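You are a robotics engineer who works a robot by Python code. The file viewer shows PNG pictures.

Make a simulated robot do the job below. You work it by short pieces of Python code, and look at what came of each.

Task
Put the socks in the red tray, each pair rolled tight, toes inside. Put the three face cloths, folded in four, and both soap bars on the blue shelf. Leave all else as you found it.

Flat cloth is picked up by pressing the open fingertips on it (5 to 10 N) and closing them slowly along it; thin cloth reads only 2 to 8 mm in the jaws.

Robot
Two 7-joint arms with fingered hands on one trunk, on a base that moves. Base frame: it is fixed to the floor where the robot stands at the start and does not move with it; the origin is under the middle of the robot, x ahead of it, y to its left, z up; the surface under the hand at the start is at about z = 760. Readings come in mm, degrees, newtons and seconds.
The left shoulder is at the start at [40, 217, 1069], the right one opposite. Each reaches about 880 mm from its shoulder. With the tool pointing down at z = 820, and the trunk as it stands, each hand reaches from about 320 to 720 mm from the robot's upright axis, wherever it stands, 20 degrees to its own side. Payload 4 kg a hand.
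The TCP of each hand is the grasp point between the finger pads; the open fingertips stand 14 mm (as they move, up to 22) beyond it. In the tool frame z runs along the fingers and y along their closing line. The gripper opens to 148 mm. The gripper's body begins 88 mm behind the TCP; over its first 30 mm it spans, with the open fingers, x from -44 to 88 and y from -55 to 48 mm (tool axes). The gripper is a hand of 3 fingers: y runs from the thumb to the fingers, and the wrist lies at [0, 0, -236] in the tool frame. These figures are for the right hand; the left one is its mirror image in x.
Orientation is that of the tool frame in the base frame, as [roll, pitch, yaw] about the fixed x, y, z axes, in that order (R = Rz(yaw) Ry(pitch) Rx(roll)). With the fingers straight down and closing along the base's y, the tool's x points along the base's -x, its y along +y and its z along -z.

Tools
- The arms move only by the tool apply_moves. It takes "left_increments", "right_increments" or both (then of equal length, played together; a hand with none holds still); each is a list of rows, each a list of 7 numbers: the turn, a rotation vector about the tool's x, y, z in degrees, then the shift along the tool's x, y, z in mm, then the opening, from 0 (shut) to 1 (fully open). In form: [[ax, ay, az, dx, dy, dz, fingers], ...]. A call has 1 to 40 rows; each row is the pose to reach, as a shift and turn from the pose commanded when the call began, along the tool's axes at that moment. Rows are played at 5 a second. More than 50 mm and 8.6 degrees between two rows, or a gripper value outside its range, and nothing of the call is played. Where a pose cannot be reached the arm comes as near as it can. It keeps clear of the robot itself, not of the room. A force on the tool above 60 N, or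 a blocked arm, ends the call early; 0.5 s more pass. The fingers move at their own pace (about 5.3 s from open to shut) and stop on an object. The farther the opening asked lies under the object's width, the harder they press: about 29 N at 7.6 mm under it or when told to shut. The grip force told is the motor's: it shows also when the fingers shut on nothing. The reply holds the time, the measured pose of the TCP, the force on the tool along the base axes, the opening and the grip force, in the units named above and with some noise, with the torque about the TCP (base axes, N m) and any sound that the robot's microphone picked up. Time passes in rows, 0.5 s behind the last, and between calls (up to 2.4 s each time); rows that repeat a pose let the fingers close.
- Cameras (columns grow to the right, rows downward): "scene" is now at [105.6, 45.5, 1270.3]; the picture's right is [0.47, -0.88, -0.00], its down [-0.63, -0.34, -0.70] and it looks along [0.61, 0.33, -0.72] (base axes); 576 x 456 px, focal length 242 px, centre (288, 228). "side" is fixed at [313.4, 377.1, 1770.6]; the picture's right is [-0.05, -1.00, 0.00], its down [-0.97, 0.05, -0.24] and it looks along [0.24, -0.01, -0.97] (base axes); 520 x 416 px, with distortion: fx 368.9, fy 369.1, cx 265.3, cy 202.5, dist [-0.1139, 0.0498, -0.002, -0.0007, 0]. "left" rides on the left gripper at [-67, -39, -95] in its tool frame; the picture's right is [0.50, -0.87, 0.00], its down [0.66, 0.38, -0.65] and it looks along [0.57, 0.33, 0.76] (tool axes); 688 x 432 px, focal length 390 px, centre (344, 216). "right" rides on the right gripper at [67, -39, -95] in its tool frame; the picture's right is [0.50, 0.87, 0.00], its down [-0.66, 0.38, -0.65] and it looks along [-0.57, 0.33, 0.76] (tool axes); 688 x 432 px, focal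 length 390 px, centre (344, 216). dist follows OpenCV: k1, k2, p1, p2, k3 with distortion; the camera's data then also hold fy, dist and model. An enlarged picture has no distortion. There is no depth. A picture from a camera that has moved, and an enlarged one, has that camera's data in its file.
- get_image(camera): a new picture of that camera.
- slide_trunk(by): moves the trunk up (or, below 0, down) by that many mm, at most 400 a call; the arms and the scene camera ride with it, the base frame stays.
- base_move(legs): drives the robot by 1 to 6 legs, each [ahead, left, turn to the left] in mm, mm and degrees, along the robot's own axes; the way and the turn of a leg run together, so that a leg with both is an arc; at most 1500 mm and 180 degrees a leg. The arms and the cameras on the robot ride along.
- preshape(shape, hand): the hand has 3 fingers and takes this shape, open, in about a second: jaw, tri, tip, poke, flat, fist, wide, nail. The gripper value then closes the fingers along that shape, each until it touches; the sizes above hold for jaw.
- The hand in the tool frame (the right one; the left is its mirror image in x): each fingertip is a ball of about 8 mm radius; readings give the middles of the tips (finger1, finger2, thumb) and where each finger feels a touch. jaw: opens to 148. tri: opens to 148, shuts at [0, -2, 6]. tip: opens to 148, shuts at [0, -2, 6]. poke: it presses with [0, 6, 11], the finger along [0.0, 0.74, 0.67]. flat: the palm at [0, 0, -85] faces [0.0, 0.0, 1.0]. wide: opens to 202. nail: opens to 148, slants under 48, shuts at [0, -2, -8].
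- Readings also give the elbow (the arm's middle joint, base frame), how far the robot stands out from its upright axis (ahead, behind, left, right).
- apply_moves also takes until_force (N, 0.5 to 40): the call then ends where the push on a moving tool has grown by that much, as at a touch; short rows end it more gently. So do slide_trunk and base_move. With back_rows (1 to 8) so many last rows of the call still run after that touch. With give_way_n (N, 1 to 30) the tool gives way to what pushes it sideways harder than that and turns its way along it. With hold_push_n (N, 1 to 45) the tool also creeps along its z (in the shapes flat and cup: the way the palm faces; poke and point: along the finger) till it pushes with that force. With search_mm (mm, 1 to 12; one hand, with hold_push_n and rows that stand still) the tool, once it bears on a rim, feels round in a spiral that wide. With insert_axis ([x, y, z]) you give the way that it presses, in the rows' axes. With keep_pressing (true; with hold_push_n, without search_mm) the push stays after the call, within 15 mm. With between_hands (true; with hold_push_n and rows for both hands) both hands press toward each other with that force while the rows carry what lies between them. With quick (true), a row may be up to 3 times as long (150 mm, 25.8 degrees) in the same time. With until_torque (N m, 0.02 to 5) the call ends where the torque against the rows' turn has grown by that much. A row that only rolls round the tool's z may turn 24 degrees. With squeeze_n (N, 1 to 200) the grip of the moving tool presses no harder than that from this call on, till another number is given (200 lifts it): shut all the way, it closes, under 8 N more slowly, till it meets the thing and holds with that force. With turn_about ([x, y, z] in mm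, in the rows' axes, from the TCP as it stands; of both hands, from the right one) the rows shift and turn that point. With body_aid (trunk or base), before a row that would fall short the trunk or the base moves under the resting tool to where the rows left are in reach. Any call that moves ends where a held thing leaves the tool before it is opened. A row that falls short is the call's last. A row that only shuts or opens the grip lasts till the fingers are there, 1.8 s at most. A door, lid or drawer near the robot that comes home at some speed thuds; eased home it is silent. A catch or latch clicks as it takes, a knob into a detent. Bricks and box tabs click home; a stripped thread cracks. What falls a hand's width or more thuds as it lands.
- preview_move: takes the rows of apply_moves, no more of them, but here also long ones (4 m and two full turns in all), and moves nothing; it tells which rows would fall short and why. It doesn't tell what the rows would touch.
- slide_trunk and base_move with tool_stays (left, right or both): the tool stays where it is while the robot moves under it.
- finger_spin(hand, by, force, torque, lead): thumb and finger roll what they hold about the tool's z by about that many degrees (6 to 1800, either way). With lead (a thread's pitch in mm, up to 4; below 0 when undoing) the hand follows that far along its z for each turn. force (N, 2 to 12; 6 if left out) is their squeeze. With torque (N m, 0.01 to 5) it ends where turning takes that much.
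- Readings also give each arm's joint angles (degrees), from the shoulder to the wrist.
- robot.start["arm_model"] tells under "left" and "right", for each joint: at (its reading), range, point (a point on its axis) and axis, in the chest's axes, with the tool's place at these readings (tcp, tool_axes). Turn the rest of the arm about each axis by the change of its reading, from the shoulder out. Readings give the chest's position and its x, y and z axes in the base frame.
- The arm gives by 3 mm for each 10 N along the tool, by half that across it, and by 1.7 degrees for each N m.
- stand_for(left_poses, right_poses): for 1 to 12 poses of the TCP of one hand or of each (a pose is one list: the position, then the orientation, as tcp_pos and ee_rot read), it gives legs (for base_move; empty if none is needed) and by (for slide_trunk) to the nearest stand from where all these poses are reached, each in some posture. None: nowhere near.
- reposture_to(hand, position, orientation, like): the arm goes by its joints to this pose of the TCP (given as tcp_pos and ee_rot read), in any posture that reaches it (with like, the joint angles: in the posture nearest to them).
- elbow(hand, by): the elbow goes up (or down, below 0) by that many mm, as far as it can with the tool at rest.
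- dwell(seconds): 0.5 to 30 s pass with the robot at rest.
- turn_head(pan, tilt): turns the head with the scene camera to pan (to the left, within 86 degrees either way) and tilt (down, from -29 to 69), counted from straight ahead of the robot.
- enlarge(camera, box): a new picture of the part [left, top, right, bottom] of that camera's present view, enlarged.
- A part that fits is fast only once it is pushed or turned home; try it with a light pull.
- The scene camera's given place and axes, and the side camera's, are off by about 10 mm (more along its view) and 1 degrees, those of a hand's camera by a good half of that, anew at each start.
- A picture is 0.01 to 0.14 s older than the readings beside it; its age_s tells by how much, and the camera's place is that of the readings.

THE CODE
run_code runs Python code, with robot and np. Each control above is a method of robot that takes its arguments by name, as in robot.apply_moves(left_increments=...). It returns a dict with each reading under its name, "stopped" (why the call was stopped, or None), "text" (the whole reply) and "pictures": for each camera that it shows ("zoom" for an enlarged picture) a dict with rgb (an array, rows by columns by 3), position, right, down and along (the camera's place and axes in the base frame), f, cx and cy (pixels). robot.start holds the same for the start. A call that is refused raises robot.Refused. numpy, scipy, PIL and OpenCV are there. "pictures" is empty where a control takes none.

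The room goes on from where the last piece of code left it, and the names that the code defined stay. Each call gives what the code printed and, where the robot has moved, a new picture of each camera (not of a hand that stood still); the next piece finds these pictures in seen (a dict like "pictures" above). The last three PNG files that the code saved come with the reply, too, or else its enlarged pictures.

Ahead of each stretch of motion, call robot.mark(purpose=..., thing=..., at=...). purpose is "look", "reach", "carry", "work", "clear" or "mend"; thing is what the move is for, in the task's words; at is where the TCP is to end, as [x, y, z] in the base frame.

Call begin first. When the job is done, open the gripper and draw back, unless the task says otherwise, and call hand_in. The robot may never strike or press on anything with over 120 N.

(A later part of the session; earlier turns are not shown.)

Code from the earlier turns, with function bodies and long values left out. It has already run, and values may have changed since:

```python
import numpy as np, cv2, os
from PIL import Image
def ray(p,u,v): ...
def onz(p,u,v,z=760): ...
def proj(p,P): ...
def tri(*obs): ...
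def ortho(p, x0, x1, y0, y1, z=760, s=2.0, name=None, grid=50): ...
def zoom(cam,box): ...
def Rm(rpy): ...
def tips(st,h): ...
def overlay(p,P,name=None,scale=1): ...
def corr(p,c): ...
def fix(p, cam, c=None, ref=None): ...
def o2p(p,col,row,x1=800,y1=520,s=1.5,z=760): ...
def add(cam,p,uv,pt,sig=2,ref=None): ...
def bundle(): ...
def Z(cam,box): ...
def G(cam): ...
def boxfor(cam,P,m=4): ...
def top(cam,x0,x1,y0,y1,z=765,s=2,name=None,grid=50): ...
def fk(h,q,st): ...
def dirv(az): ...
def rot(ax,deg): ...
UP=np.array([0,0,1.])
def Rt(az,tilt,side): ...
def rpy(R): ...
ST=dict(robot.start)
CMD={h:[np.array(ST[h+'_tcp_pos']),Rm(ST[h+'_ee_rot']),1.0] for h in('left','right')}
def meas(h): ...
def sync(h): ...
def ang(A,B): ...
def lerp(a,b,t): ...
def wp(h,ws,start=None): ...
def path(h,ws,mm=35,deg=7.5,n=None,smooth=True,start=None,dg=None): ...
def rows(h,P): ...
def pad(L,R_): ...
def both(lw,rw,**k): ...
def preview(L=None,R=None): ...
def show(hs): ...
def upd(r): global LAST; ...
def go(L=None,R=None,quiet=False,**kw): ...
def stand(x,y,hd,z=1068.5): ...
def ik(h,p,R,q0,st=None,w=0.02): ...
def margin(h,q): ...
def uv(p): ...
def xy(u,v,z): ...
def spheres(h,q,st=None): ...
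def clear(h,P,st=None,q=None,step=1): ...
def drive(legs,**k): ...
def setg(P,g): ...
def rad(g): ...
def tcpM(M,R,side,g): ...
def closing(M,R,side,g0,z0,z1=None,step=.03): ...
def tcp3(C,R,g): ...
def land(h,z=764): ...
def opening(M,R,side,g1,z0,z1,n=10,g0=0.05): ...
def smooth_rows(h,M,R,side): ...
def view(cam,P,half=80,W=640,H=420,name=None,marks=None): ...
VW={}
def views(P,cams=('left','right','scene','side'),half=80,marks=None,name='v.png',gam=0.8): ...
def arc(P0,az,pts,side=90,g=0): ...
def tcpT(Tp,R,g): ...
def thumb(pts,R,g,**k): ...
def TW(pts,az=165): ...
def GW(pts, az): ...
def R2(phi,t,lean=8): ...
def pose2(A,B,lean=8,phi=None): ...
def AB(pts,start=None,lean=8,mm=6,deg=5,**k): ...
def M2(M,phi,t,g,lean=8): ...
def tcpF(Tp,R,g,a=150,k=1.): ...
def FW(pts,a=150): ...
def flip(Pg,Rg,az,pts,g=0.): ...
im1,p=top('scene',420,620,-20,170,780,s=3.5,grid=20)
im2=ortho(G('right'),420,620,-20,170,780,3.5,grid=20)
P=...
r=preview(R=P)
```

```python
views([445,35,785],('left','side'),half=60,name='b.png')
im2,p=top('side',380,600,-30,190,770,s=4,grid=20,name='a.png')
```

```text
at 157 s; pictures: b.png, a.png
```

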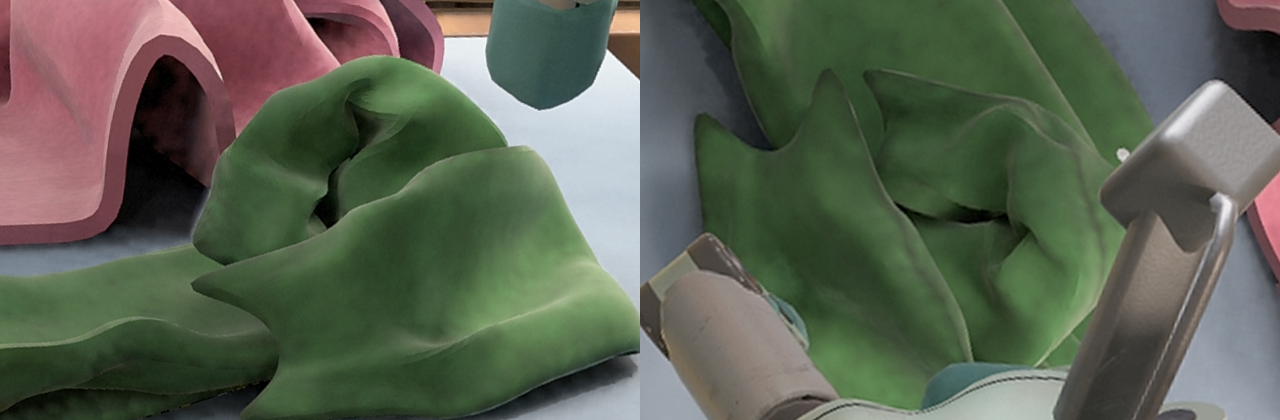

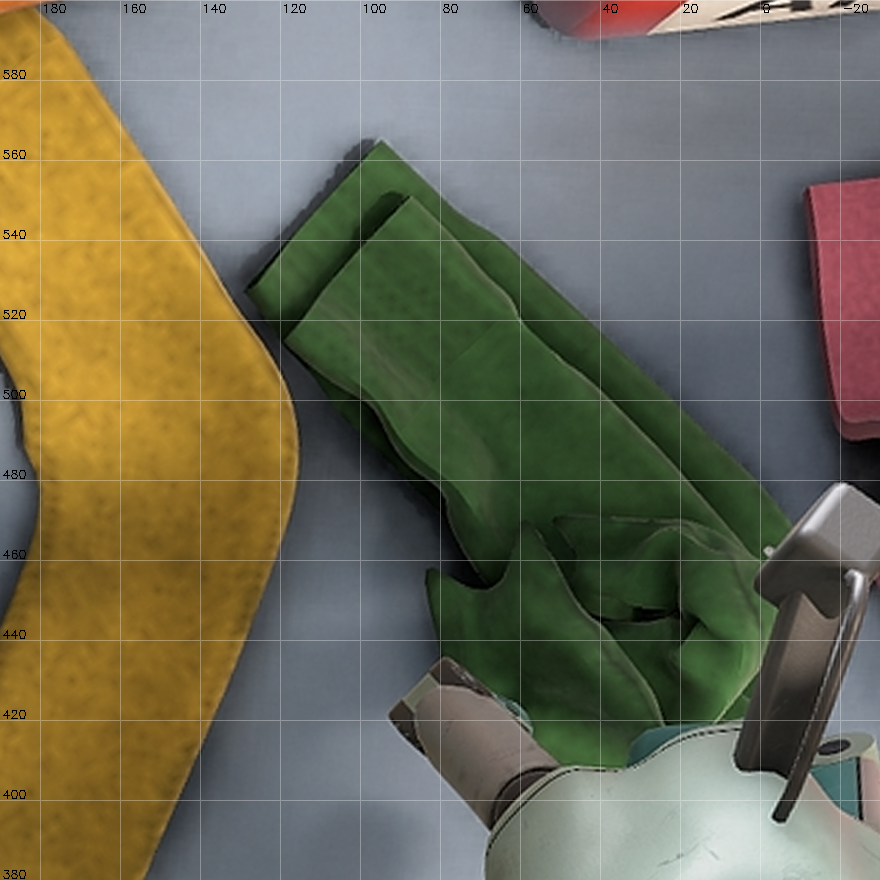

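```python
print('top toe tip',tri((VW['left'],196,247),(VW['side'],226,72)))
print('low right tip',tri((VW['left'],191,285),(VW['side'],190,70)))
print('low left tip',tri((VW['left'],240,416),(VW['side'],58,115)))
print('hole',tri((VW['left'],330,195),(VW['side'],340,215)))
print('ring top',tri((VW['left'],375,70),(VW['side'],420,250)))
print(ST['robot x, y, heading'])
```

```text
top toe tip (array([467.6,  56.2, 784.7]), [0.6, 0.6])
low right tip (array([468. ,  61.5, 779.3]), [0.3, 0.3])
low left tip (array([458.6,  81.3, 762.6]), [0.1, 0.1])
hole (array([443.7,  31.7, 787.1]), [0.6, 0.6])
ring top (array([435.8,  23.5, 809.4]), [1.2, 1.2])
[-46.4, 91.8, 10.0]
at 157 s; pictures: none, as the robot has not moved
```

```python
RQ=Rt(46,17,-30);MQ=np.array([505,72,0.]);gq=.5
robot.mark(purpose='mend',thing='green socks',at=tcpM(MQ+UP*769,RQ,-30,gq).round().tolist())
P=path('right',[([440,65,850],None,gq),(tcpM(MQ+UP*815,RQ,-30,gq),RQ,gq),(tcpM(MQ+UP*790,RQ,-30,gq),RQ,gq)],mm=16,deg=7)
P=setg(P,gq)
r=preview(R=P)
if 'every row' in r['text']: go(R=P)
views([505,72,770],marks=land('right'))
```

```text
every row is in reach
right fingertips at the last pose, as now bent (base frame): [[513.0, 52.0, 793.0], [476.0, 41.0, 803.0], [484.0, 79.0, 793.0]]
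["right joints allow a turn about the tool's z of: [270.0, -90.0]"]
t 160.5
right pos [492.1, 58.7, 801.8] rot [171.2, 14.9, 14.8] F [0.0, 0.4, 0.6] w 73.4 gF 0.1 q [96.3, 16.0, -109.8, 73.5, -109.1, 110.5, -77.4] err [ 0.8  0.9 -0.5] 0.3
   tips [[534.2, 46.0, 789.0], [460.6, 27.4, 809.3], [478.4, 100.7, 788.8]] {}
at 160 s; pictures: scene, right, side, v.png
```

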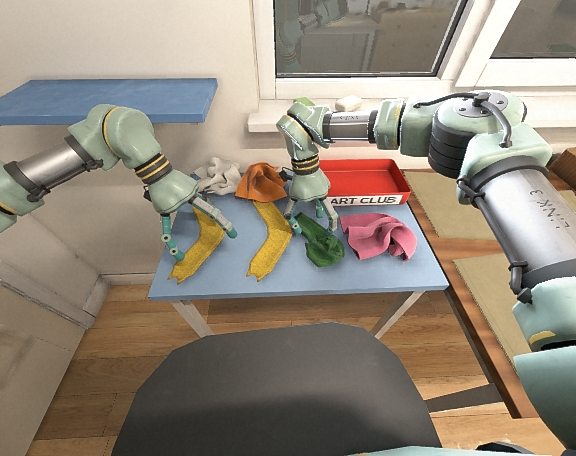

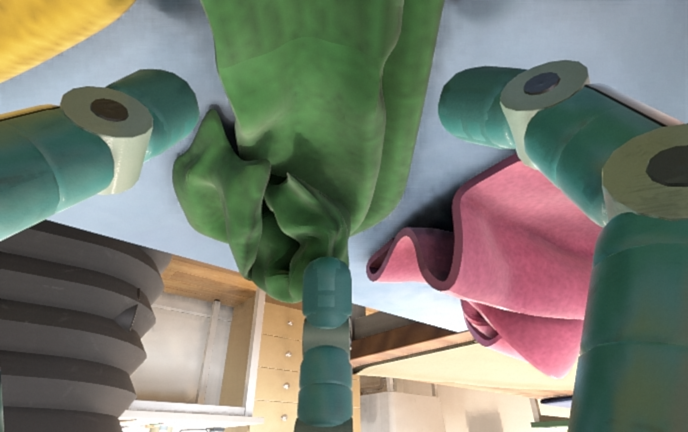

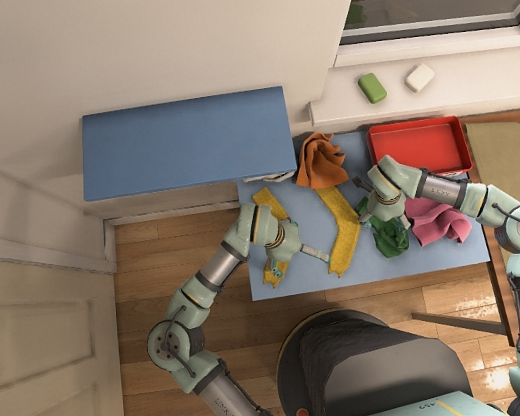

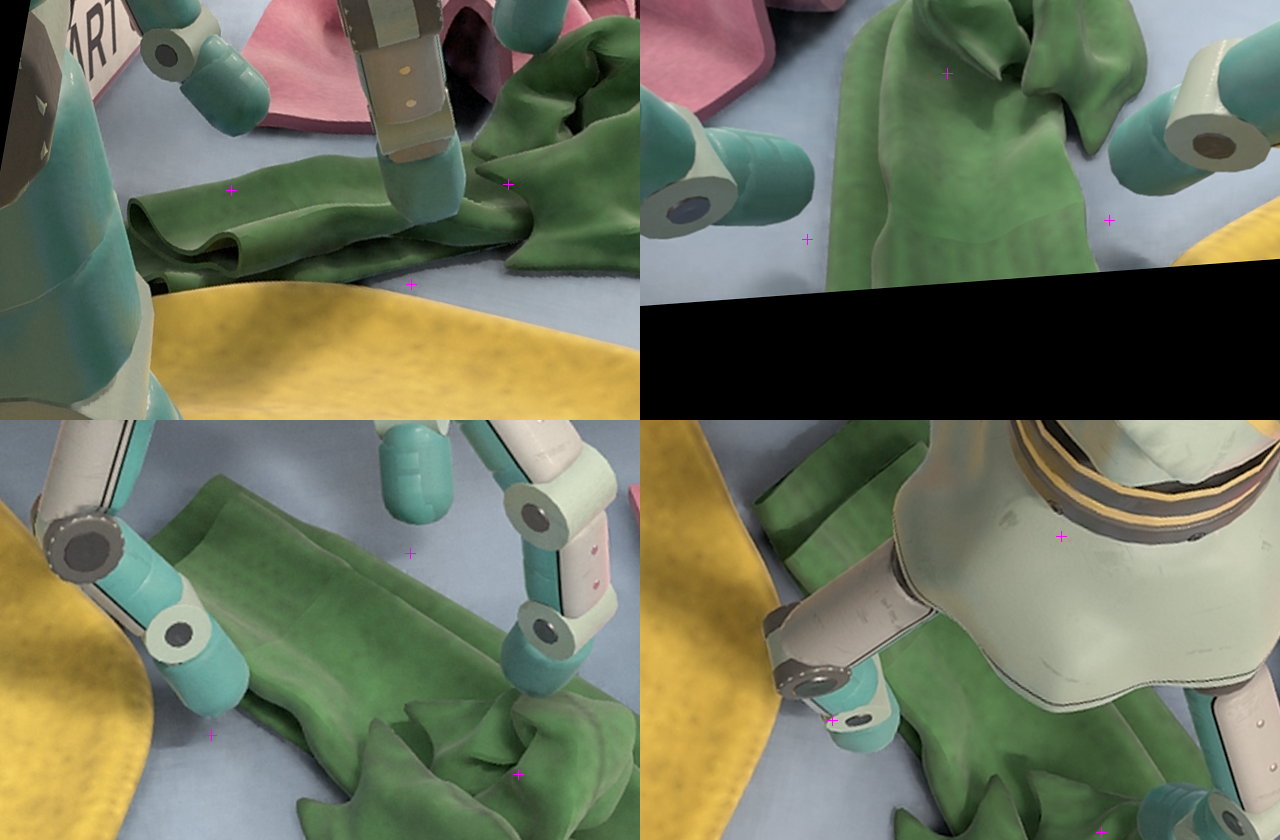

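```python
RQ=Rt(46,27,-30);MQ=np.array([513,77,0.]);gq=.47
P=path('right',[(tcpM(MQ+UP*786,RQ,-30,gq),RQ,gq),(tcpM(MQ+UP*772,RQ,-30,gq),RQ,gq)],mm=8,deg=5,smooth=False)+closing(MQ,RQ,-30,gq,768,step=.035)
go(R=P,squeeze_n=5)
P=path('right',[([500,70,830],Rt(35,15,-30),0.),([440,55,960],Rt(10,-10,-30),0.),([400,55,1060],Rt(5,-25,-30),0.)],mm=25,deg=6)
r=preview(R=P);clear('right',P,step=2)
if 'every row' in r['text']: go(R=P)
views([400,55,900],('left','scene'),half=220)
```

```text
['right_touch: [-, -, [4.5, -14.4, 13.1]]', "right joints allow a turn about the tool's z of: [290.0, -70.0]"]
t 165.2
right pos [512.8, 78.2, 776.8] rot [165.9, 23.2, 13.1] F [-0.7, 0.5, 2.5] w 20.9 gF 5.3 q [92.2, 0.9, -119.9, 44.3, -106.3, 121.1, -98.7] err [1.5 3.  0.8] 0.2
   tips [[524.3, 72.6, 770.0], [503.3, 68.5, 779.6], [507.7, 89.3, 770.0]] {'right_touch': [None, None, [4.5, -14.4, 13.1]]}
every row is in reach
right fingertips at the last pose, as now bent (base frame): [[410.0, 44.0, 1059.0], [391.0, 55.0, 1052.0], [408.0, 68.0, 1059.0]]
right clear {} jmargin 23 ikerr 0.0 q [ 121.   32.  -86.  121. -121.  118.   -5.]
["right joints allow a turn about the tool's z of: [210.0, -170.0]"]
t 168.5
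right pos [400.6, 55.5, 1059.4] rot [-166.9, -21.3, -27.5] F [0.5, -0.6, -0.8] w 12.8 gF 3.1 q [122.8, 31.7, -86.8, 121.8, -119.4, 116.4, -3.7] err [ 0.6  0.5 -0.6] 0.2
   tips [[409.7, 46.2, 1057.7], [392.8, 55.0, 1051.7], [406.7, 66.8, 1058.1]] {}
at 171 s; pictures: scene, right, side, v.png
```

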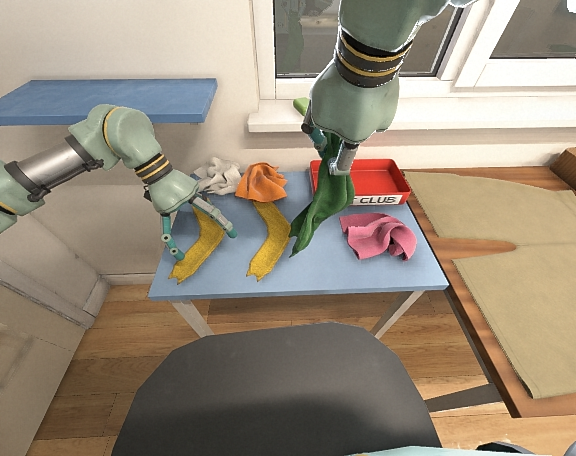

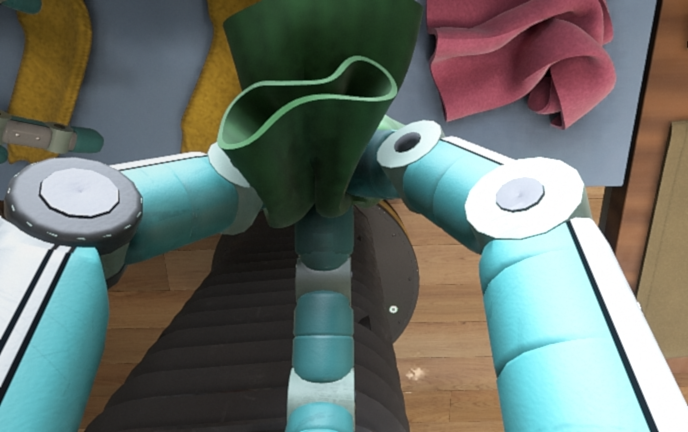

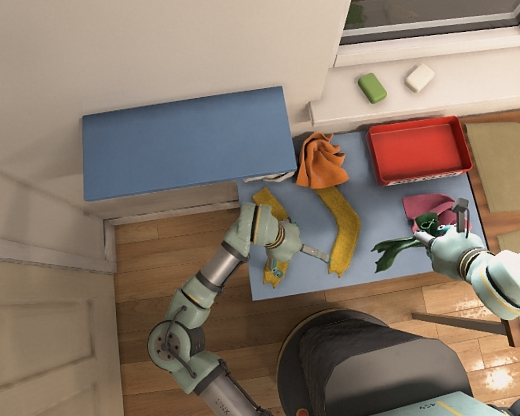

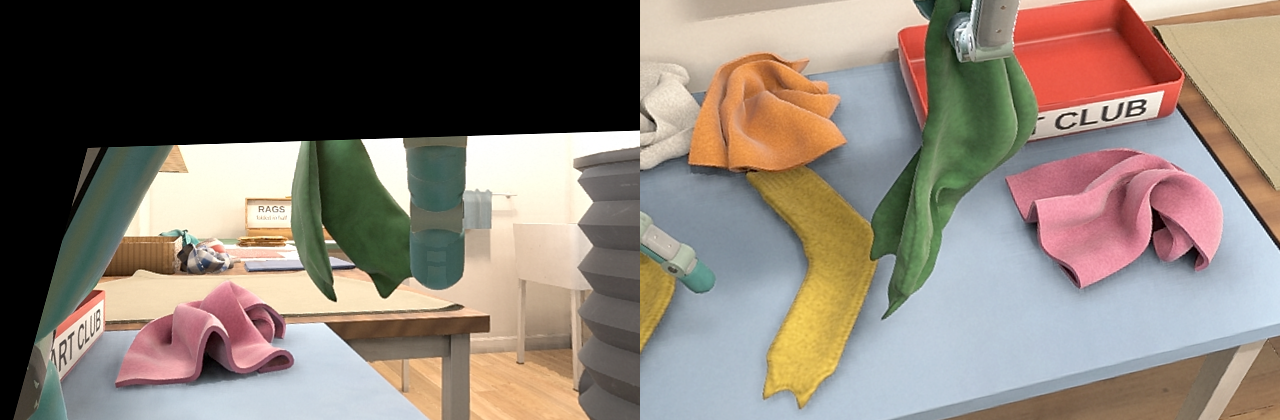

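```python
views([395,85,890],('left','scene','side'),half=130)
```

```text
at 171 s; pictures: v.png
```

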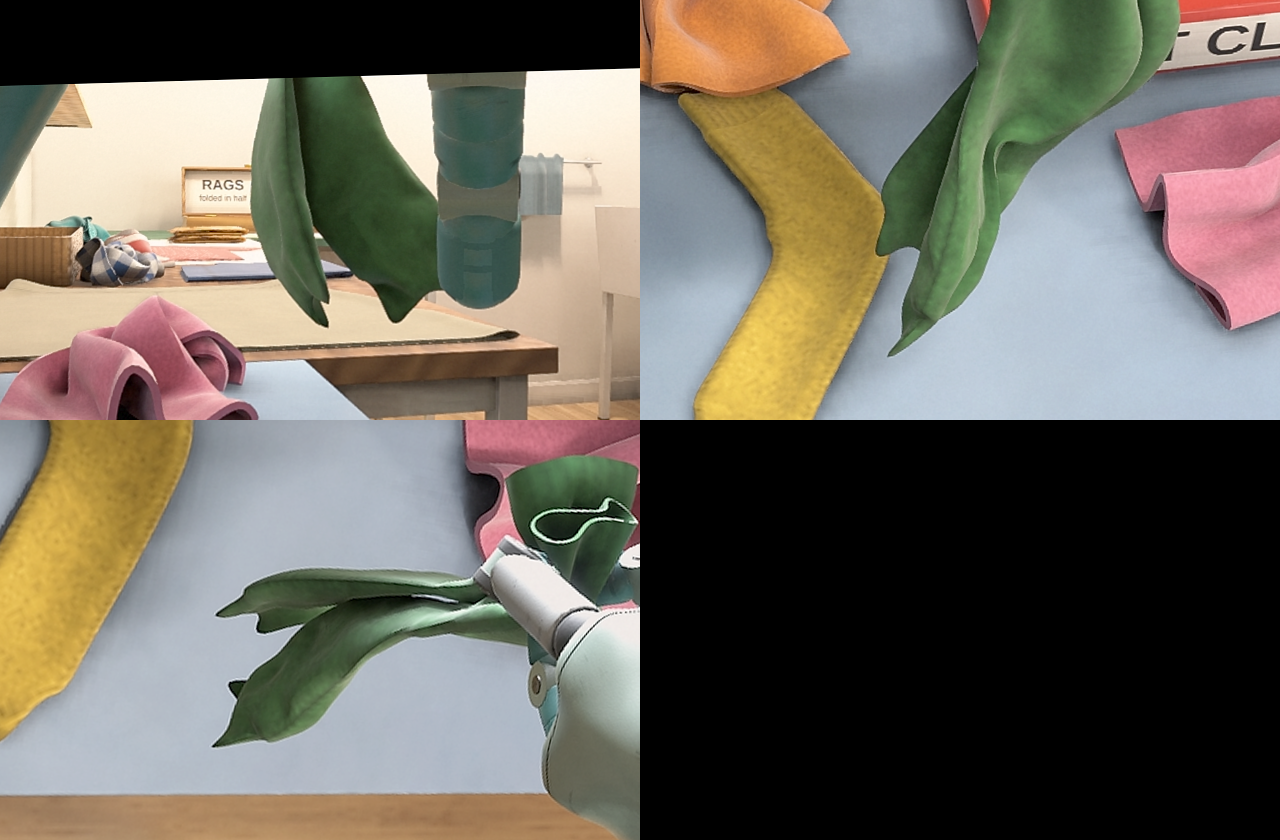

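```python
P=path('right',[([312,42,1045],Rt(5,-15,-30),0.),([300,42,945],Rt(8,-5,-30),0.),([390,52,895],Rt(14,12,-30),0.),([465,64,825],Rt(24,24,-30),0.),([505,72,790],Rt(28,27,-30),0.)],mm=20,deg=6)
r=preview(R=P)
if 'every row' in r['text']: go(R=P)
views([400,70,775],half=150)
```

```text
every row is in reach
right fingertips at the last pose, as now bent (base frame): [[513.0, 65.0, 783.0], [496.0, 68.0, 791.0], [504.0, 82.0, 783.0]]
["right joints allow a turn about the tool's z of: [270.0, -80.0]"]
t 177.0
right pos [506.0, 72.9, 789.2] rot [165.9, 23.0, -4.9] F [-0.2, 0.2, 0.5] w 10.4 gF 2.7 q [92.3, 5.5, -115.4, 46.2, -104.2, 122.7, -83.6] err [ 1.   0.9 -0.8] 0.2
   tips [[513.0, 65.4, 782.7], [496.3, 68.0, 790.5], [504.1, 82.4, 782.2]] {}
at 177 s; pictures: scene, right, side, v.png
```

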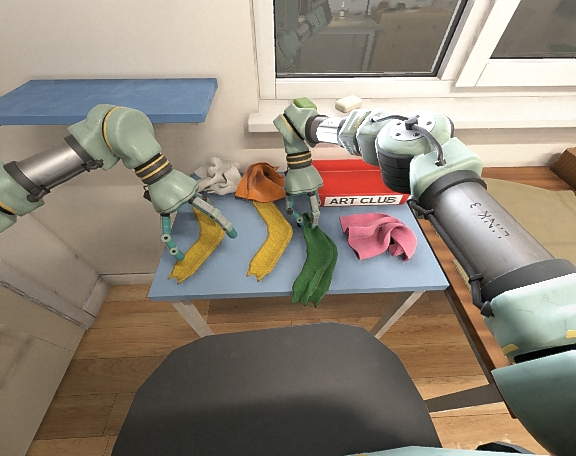

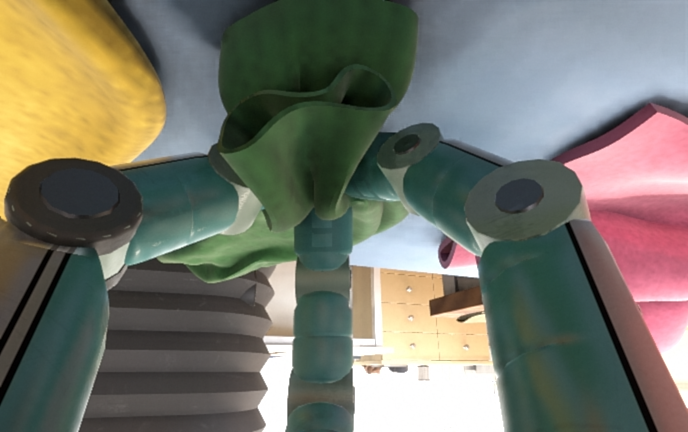

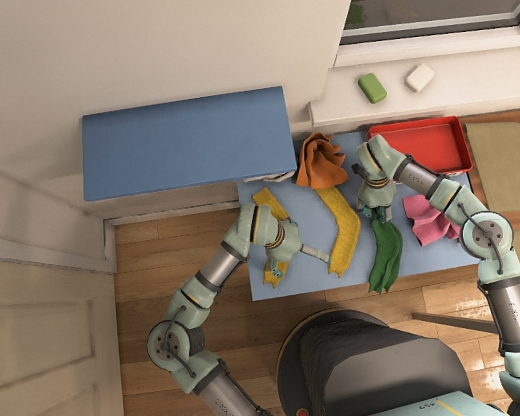

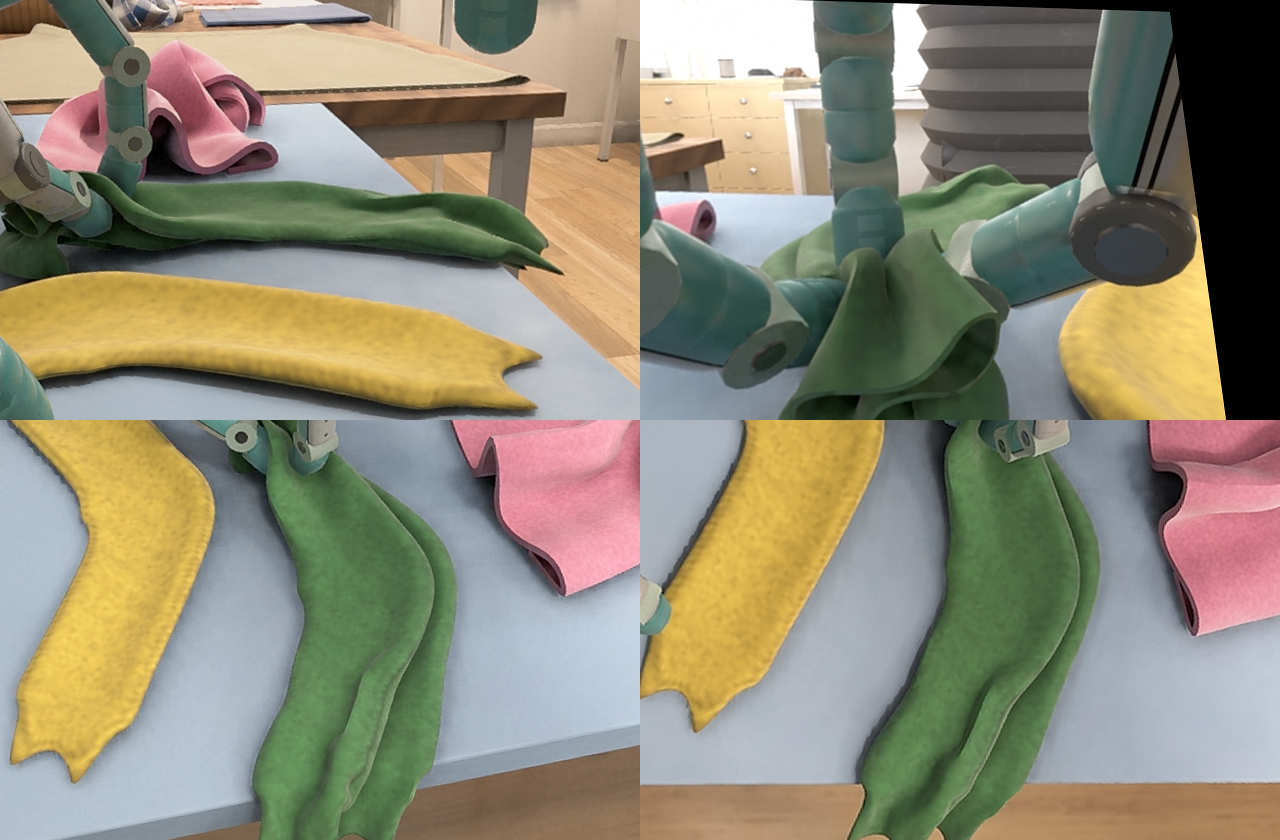

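```python
im1,p=top('scene',260,520,0,170,765,s=3.5,grid=20)
im2,p=top('side',260,520,0,170,765,s=3.5,grid=20)
Image.fromarray(np.hstack([im1,im2])).save('a.png')
```

```text
at 177 s; pictures: a.png
```

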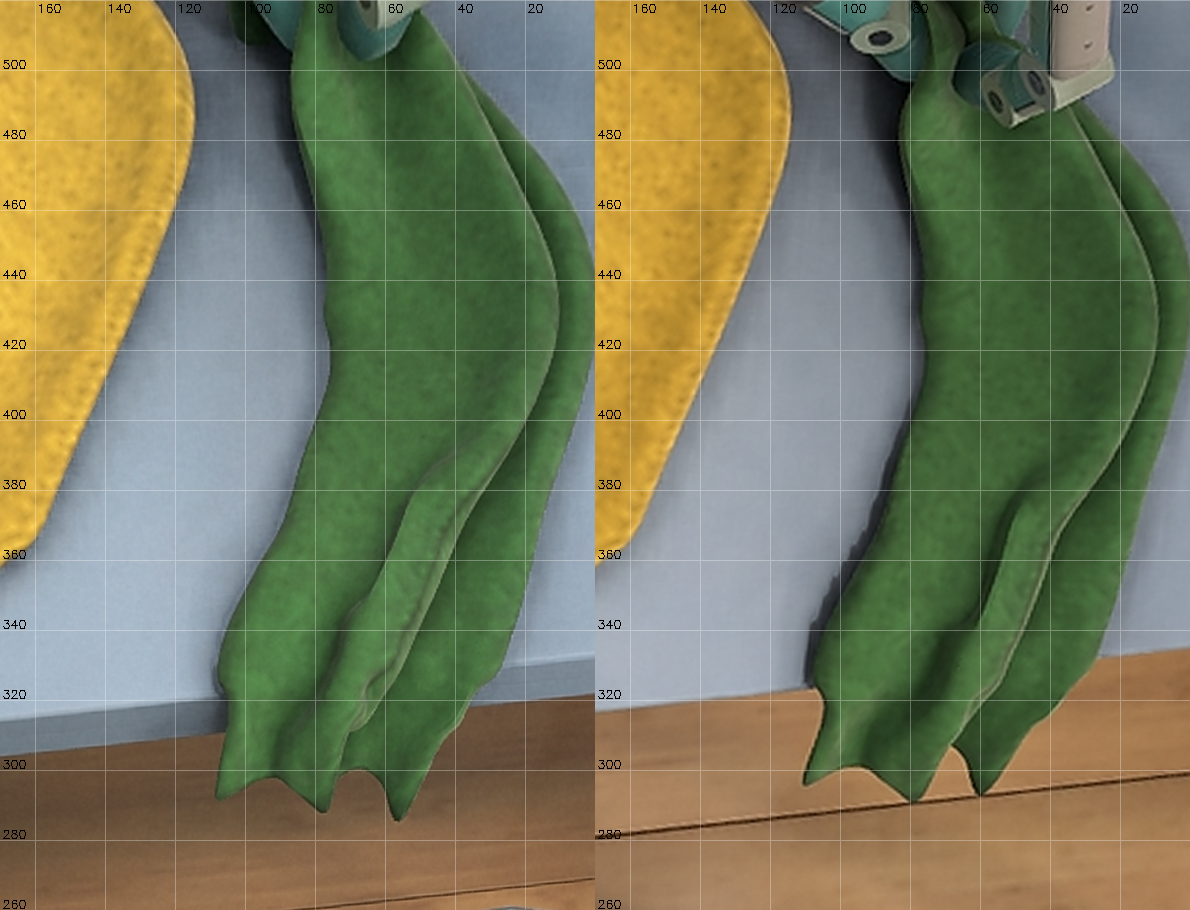

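```python
RQ=Rt(28,27,-30);MQ=np.array([508,74,0.])
P=path('right',[(tcpM(MQ+UP*774,RQ,-30,.05),RQ,0.)],mm=5)+opening(MQ,RQ,-30,.40,774,780,n=10)
P+=path('right',FW([([478,56,822],205,5,.36),([470,50,800],200,24,.3)]),mm=12,deg=7,start=P[-1])
r=preview(R=P)
if 'every row' in r['text']: go(R=P)
views([490,60,775],half=110)
```

```text
every row is in reach
right fingertips at the last pose, as now bent (base frame): [[504.0, 52.0, 815.0], [487.0, 57.0, 810.0], [498.0, 71.0, 815.0]]
["right joints allow a turn about the tool's z of: [210.0, -190.0]"]
t 181.9
right pos [494.0, 58.7, 817.5] rot [-167.5, -20.8, -12.2] F [0.0, -0.5, -0.6] w 44.4 gF 0.1 q [91.8, 36.4, -99.1, 116.6, -142.4, 89.3, -11.3] err [ 0.4  0.1 -0.3] 0.2
   tips [[518.5, 39.5, 817.7], [471.3, 50.0, 800.1], [500.2, 88.7, 817.9]] {}
at 182 s; pictures: scene, right, side, v.png
```

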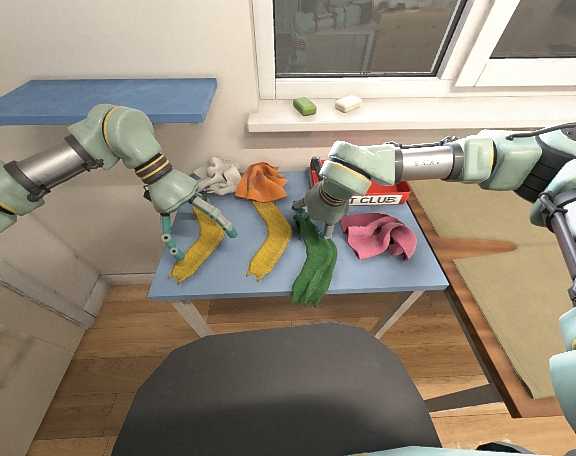

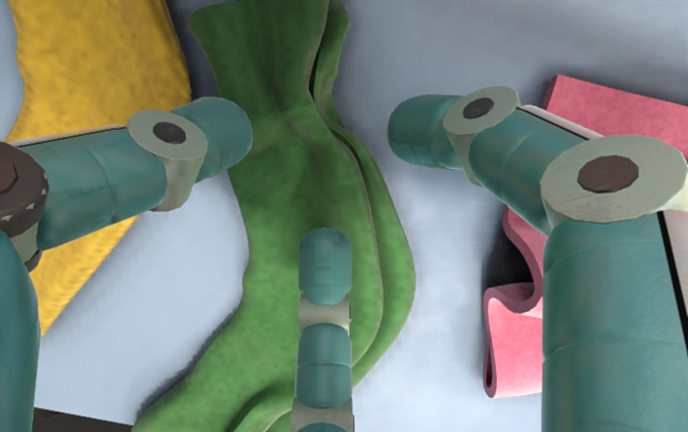

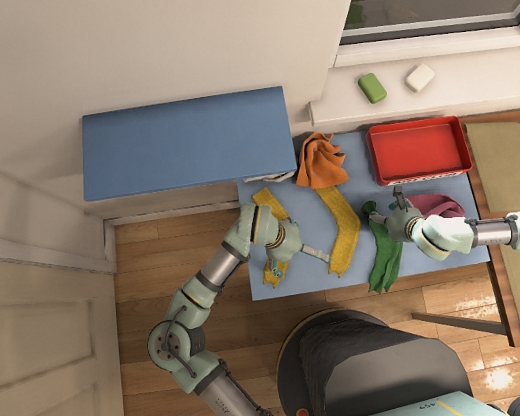

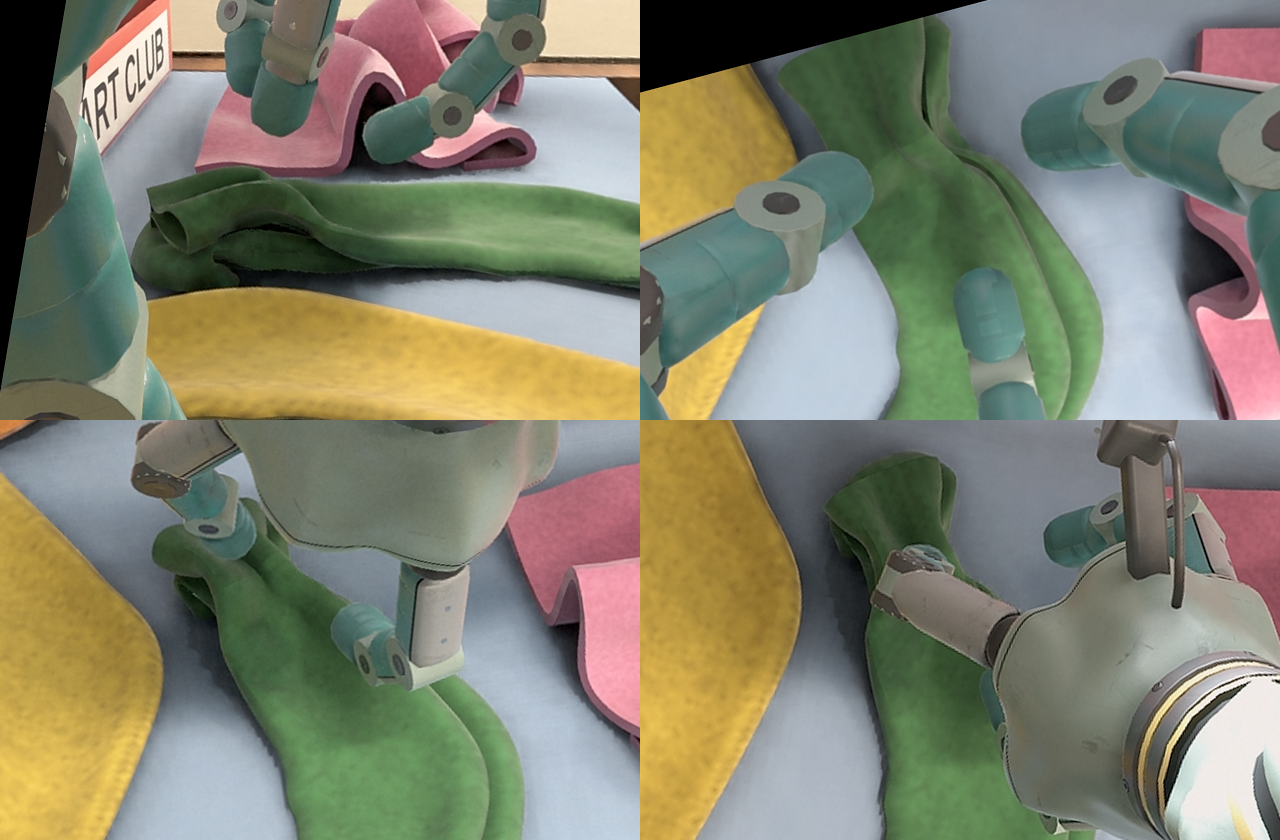

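```python
P=path('right',FW([([455,46,790],195,26,.3),([453,45,776],195,26,.3),([472,37,776],195,26,.3),([470,38,800],195,26,.3)]),mm=7,smooth=False)
P+=path('right',FW([([400,62,815],180,24,.3),([356,80,800],170,22,.3)]),mm=20,start=P[-1])
r=preview(R=P)
if 'every row' in r['text']: go(R=P)
views([340,70,770],half=90)
```

```text
every row is in reach
right fingertips at the last pose, as now bent (base frame): [[394.0, 48.0, 817.0], [357.0, 81.0, 800.0], [403.0, 99.0, 817.0]]
["right joints allow a turn about the tool's z of: [150.0, -250.0]"]
t 186.1
right pos [382.3, 76.9, 816.9] rot [-168.4, -19.0, -41.9] F [0.7, 0.0, -1.3] w 44.4 gF 0.0 q [92.0, 22.9, -99.3, 130.6, -151.8, 118.3, 28.2] err [0.9 1.4 0. ] 0.2
   tips [[393.9, 48.0, 816.4], [357.8, 80.9, 800.3], [402.7, 99.8, 816.8]] {}
at 186 s; pictures: scene, right, side, v.png
```

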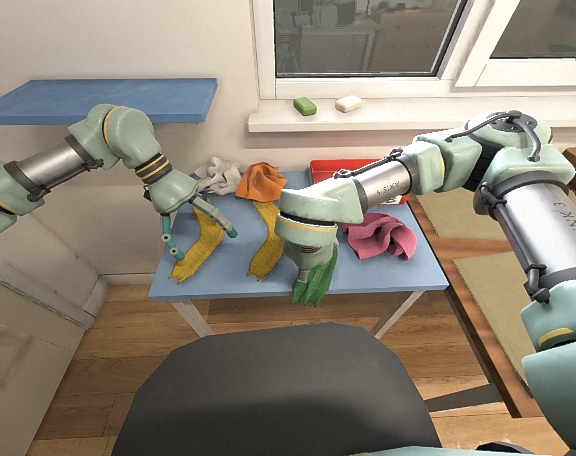

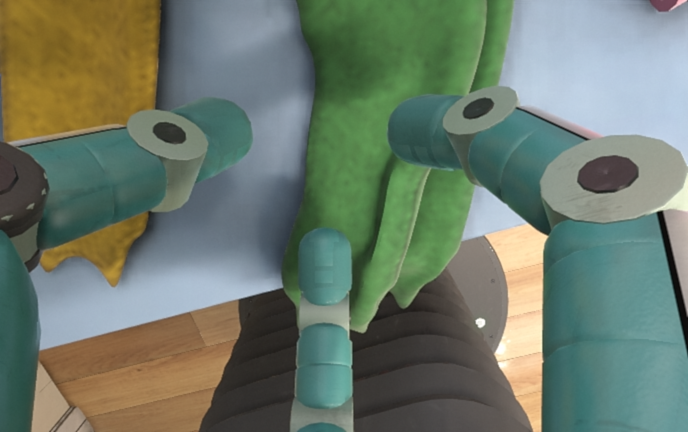

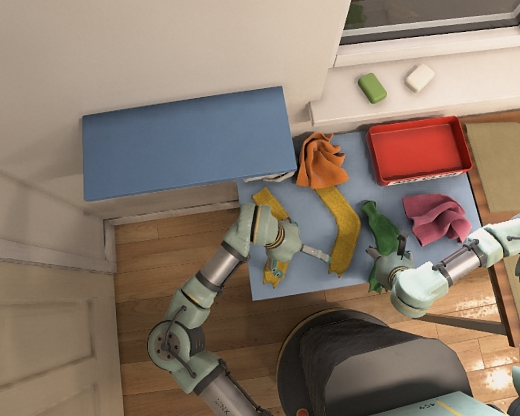

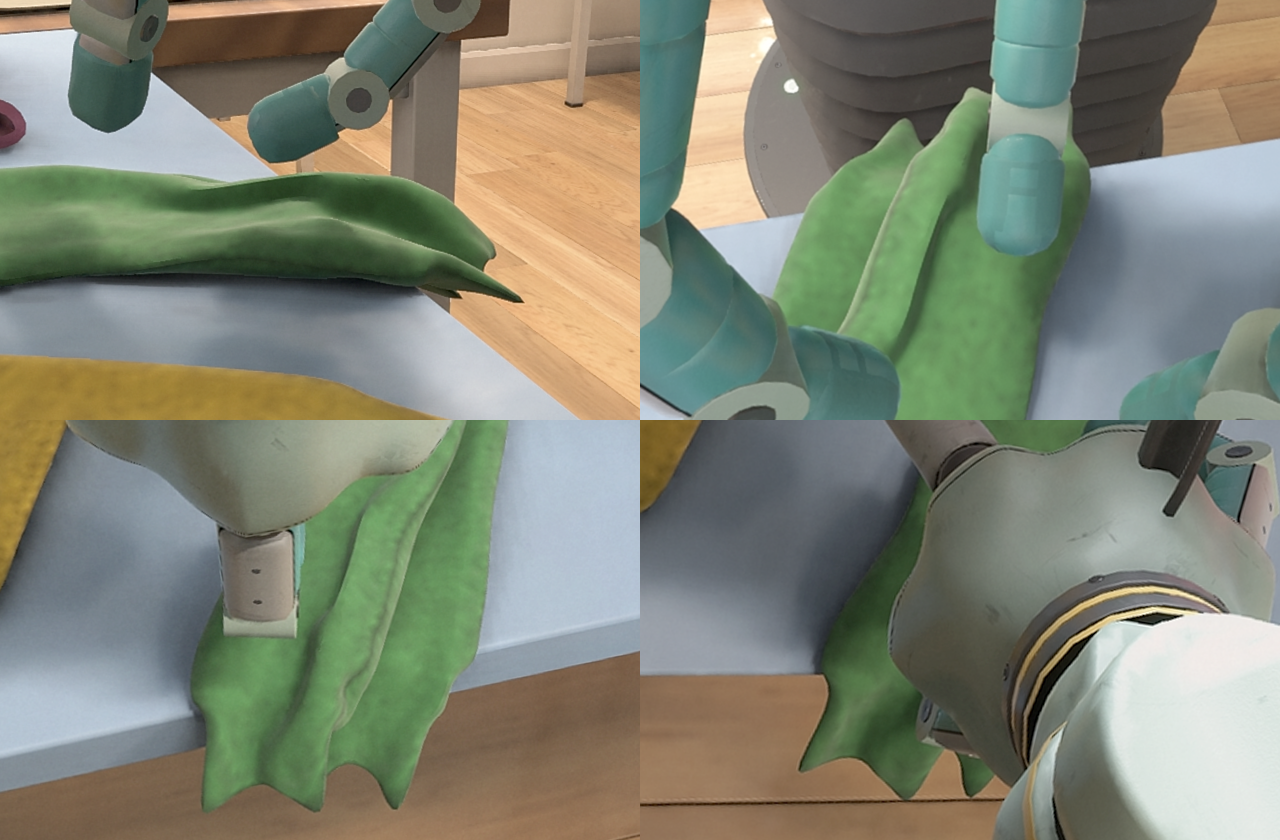

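```python
P=path('right',FW([([350,80,785],170,24,.3),([349,79,773.5],170,24,.3),([357,55,773.5],170,24,.3)]),mm=5,smooth=False)
go(R=P)
views([340,65,770],half=90)
```

```text
["right joints allow a turn about the tool's z of: [150.0, -250.0]"]
t 188.8
right pos [382.3, 51.8, 790.8] rot [-167.5, -20.5, -42.3] F [0.5, 0.4, -1.3] w 44.4 gF 0.1 q [93.9, 24.8, -108.6, 133.7, -153.9, 111.1, 35.8] err [ 0.5  1.2 -0.5] 0.1
   tips [[393.8, 22.9, 790.8], [358.3, 55.7, 773.5], [402.7, 74.6, 791.2]] {}
at 189 s; pictures: scene, right, side, v.png
```

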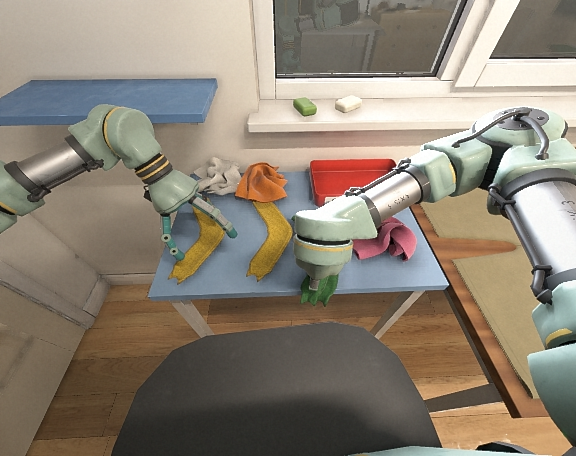

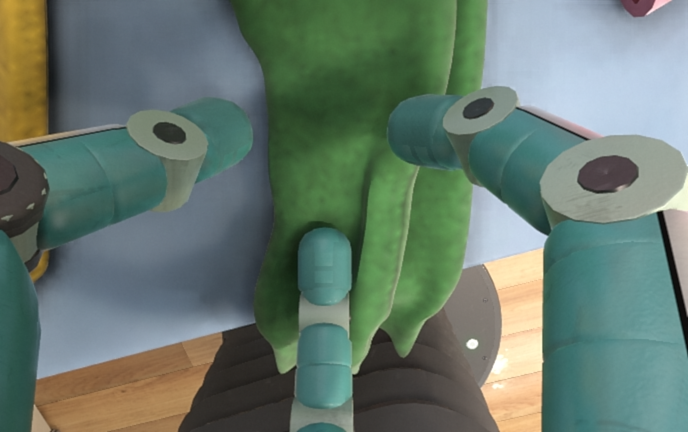

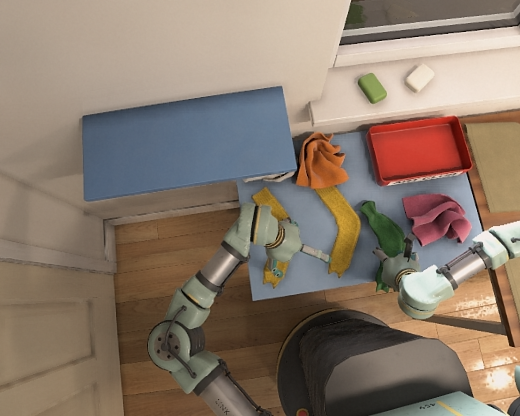

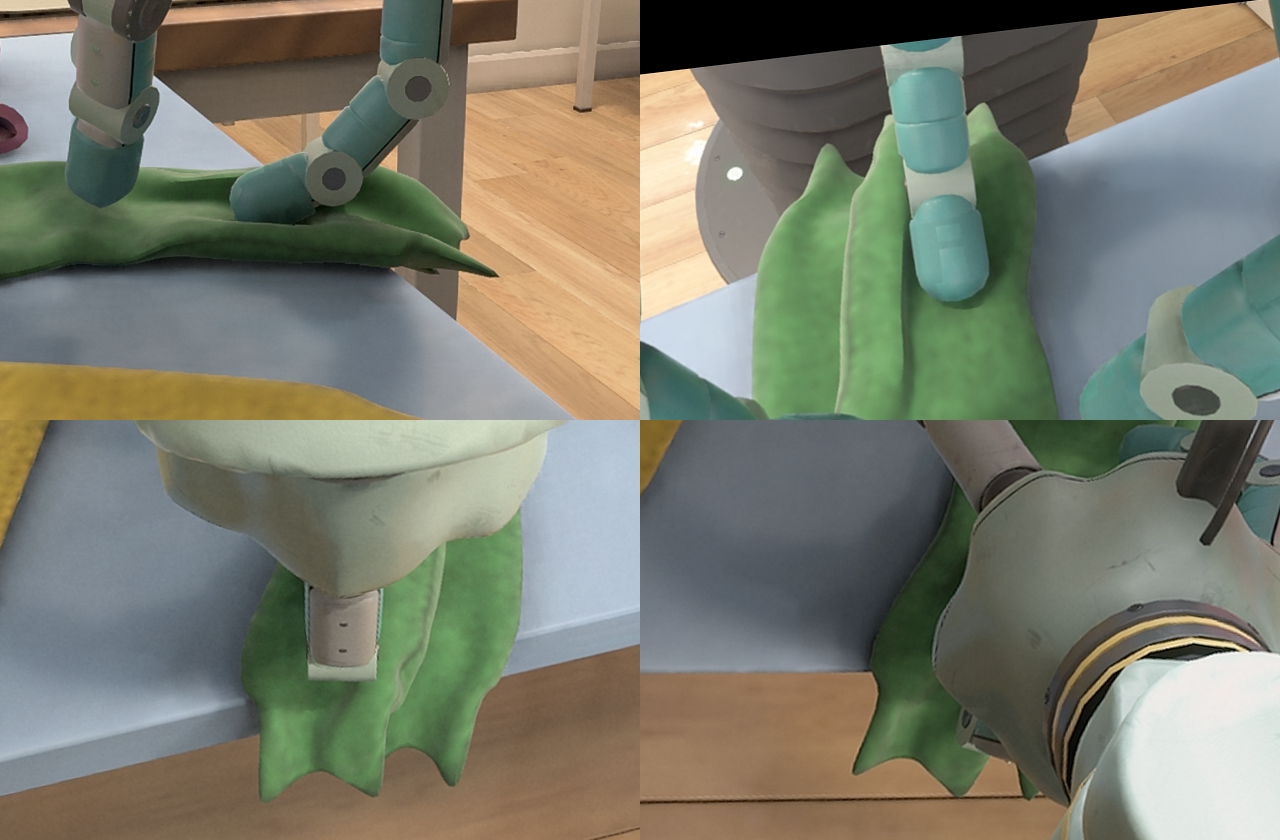

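```python
P=path('right',FW([([354,56,778],170,30,.3),([346,54,778],170,30,.3),([349,28,778],170,30,.3),([349,30,800],170,30,.3)]),mm=5,smooth=False)
go(R=P)
views([335,55,770],half=90)
```

```text
["right joints allow a turn about the tool's z of: [140.0, -250.0]"]
t 192.0
right pos [373.0, 27.2, 820.2] rot [-164.0, -25.6, -43.7] F [0.9, -0.2, -1.0] w 44.4 gF 0.0 q [101.3, 24.2, -113.8, 142.0, -156.3, 113.9, 42.8] err [ 1.2  1.2 -0.1] 0.1
   tips [[384.4, -1.7, 822.0], [350.9, 30.8, 800.4], [393.3, 50.0, 822.2]] {}
at 192 s; pictures: scene, right, side, v.png
```

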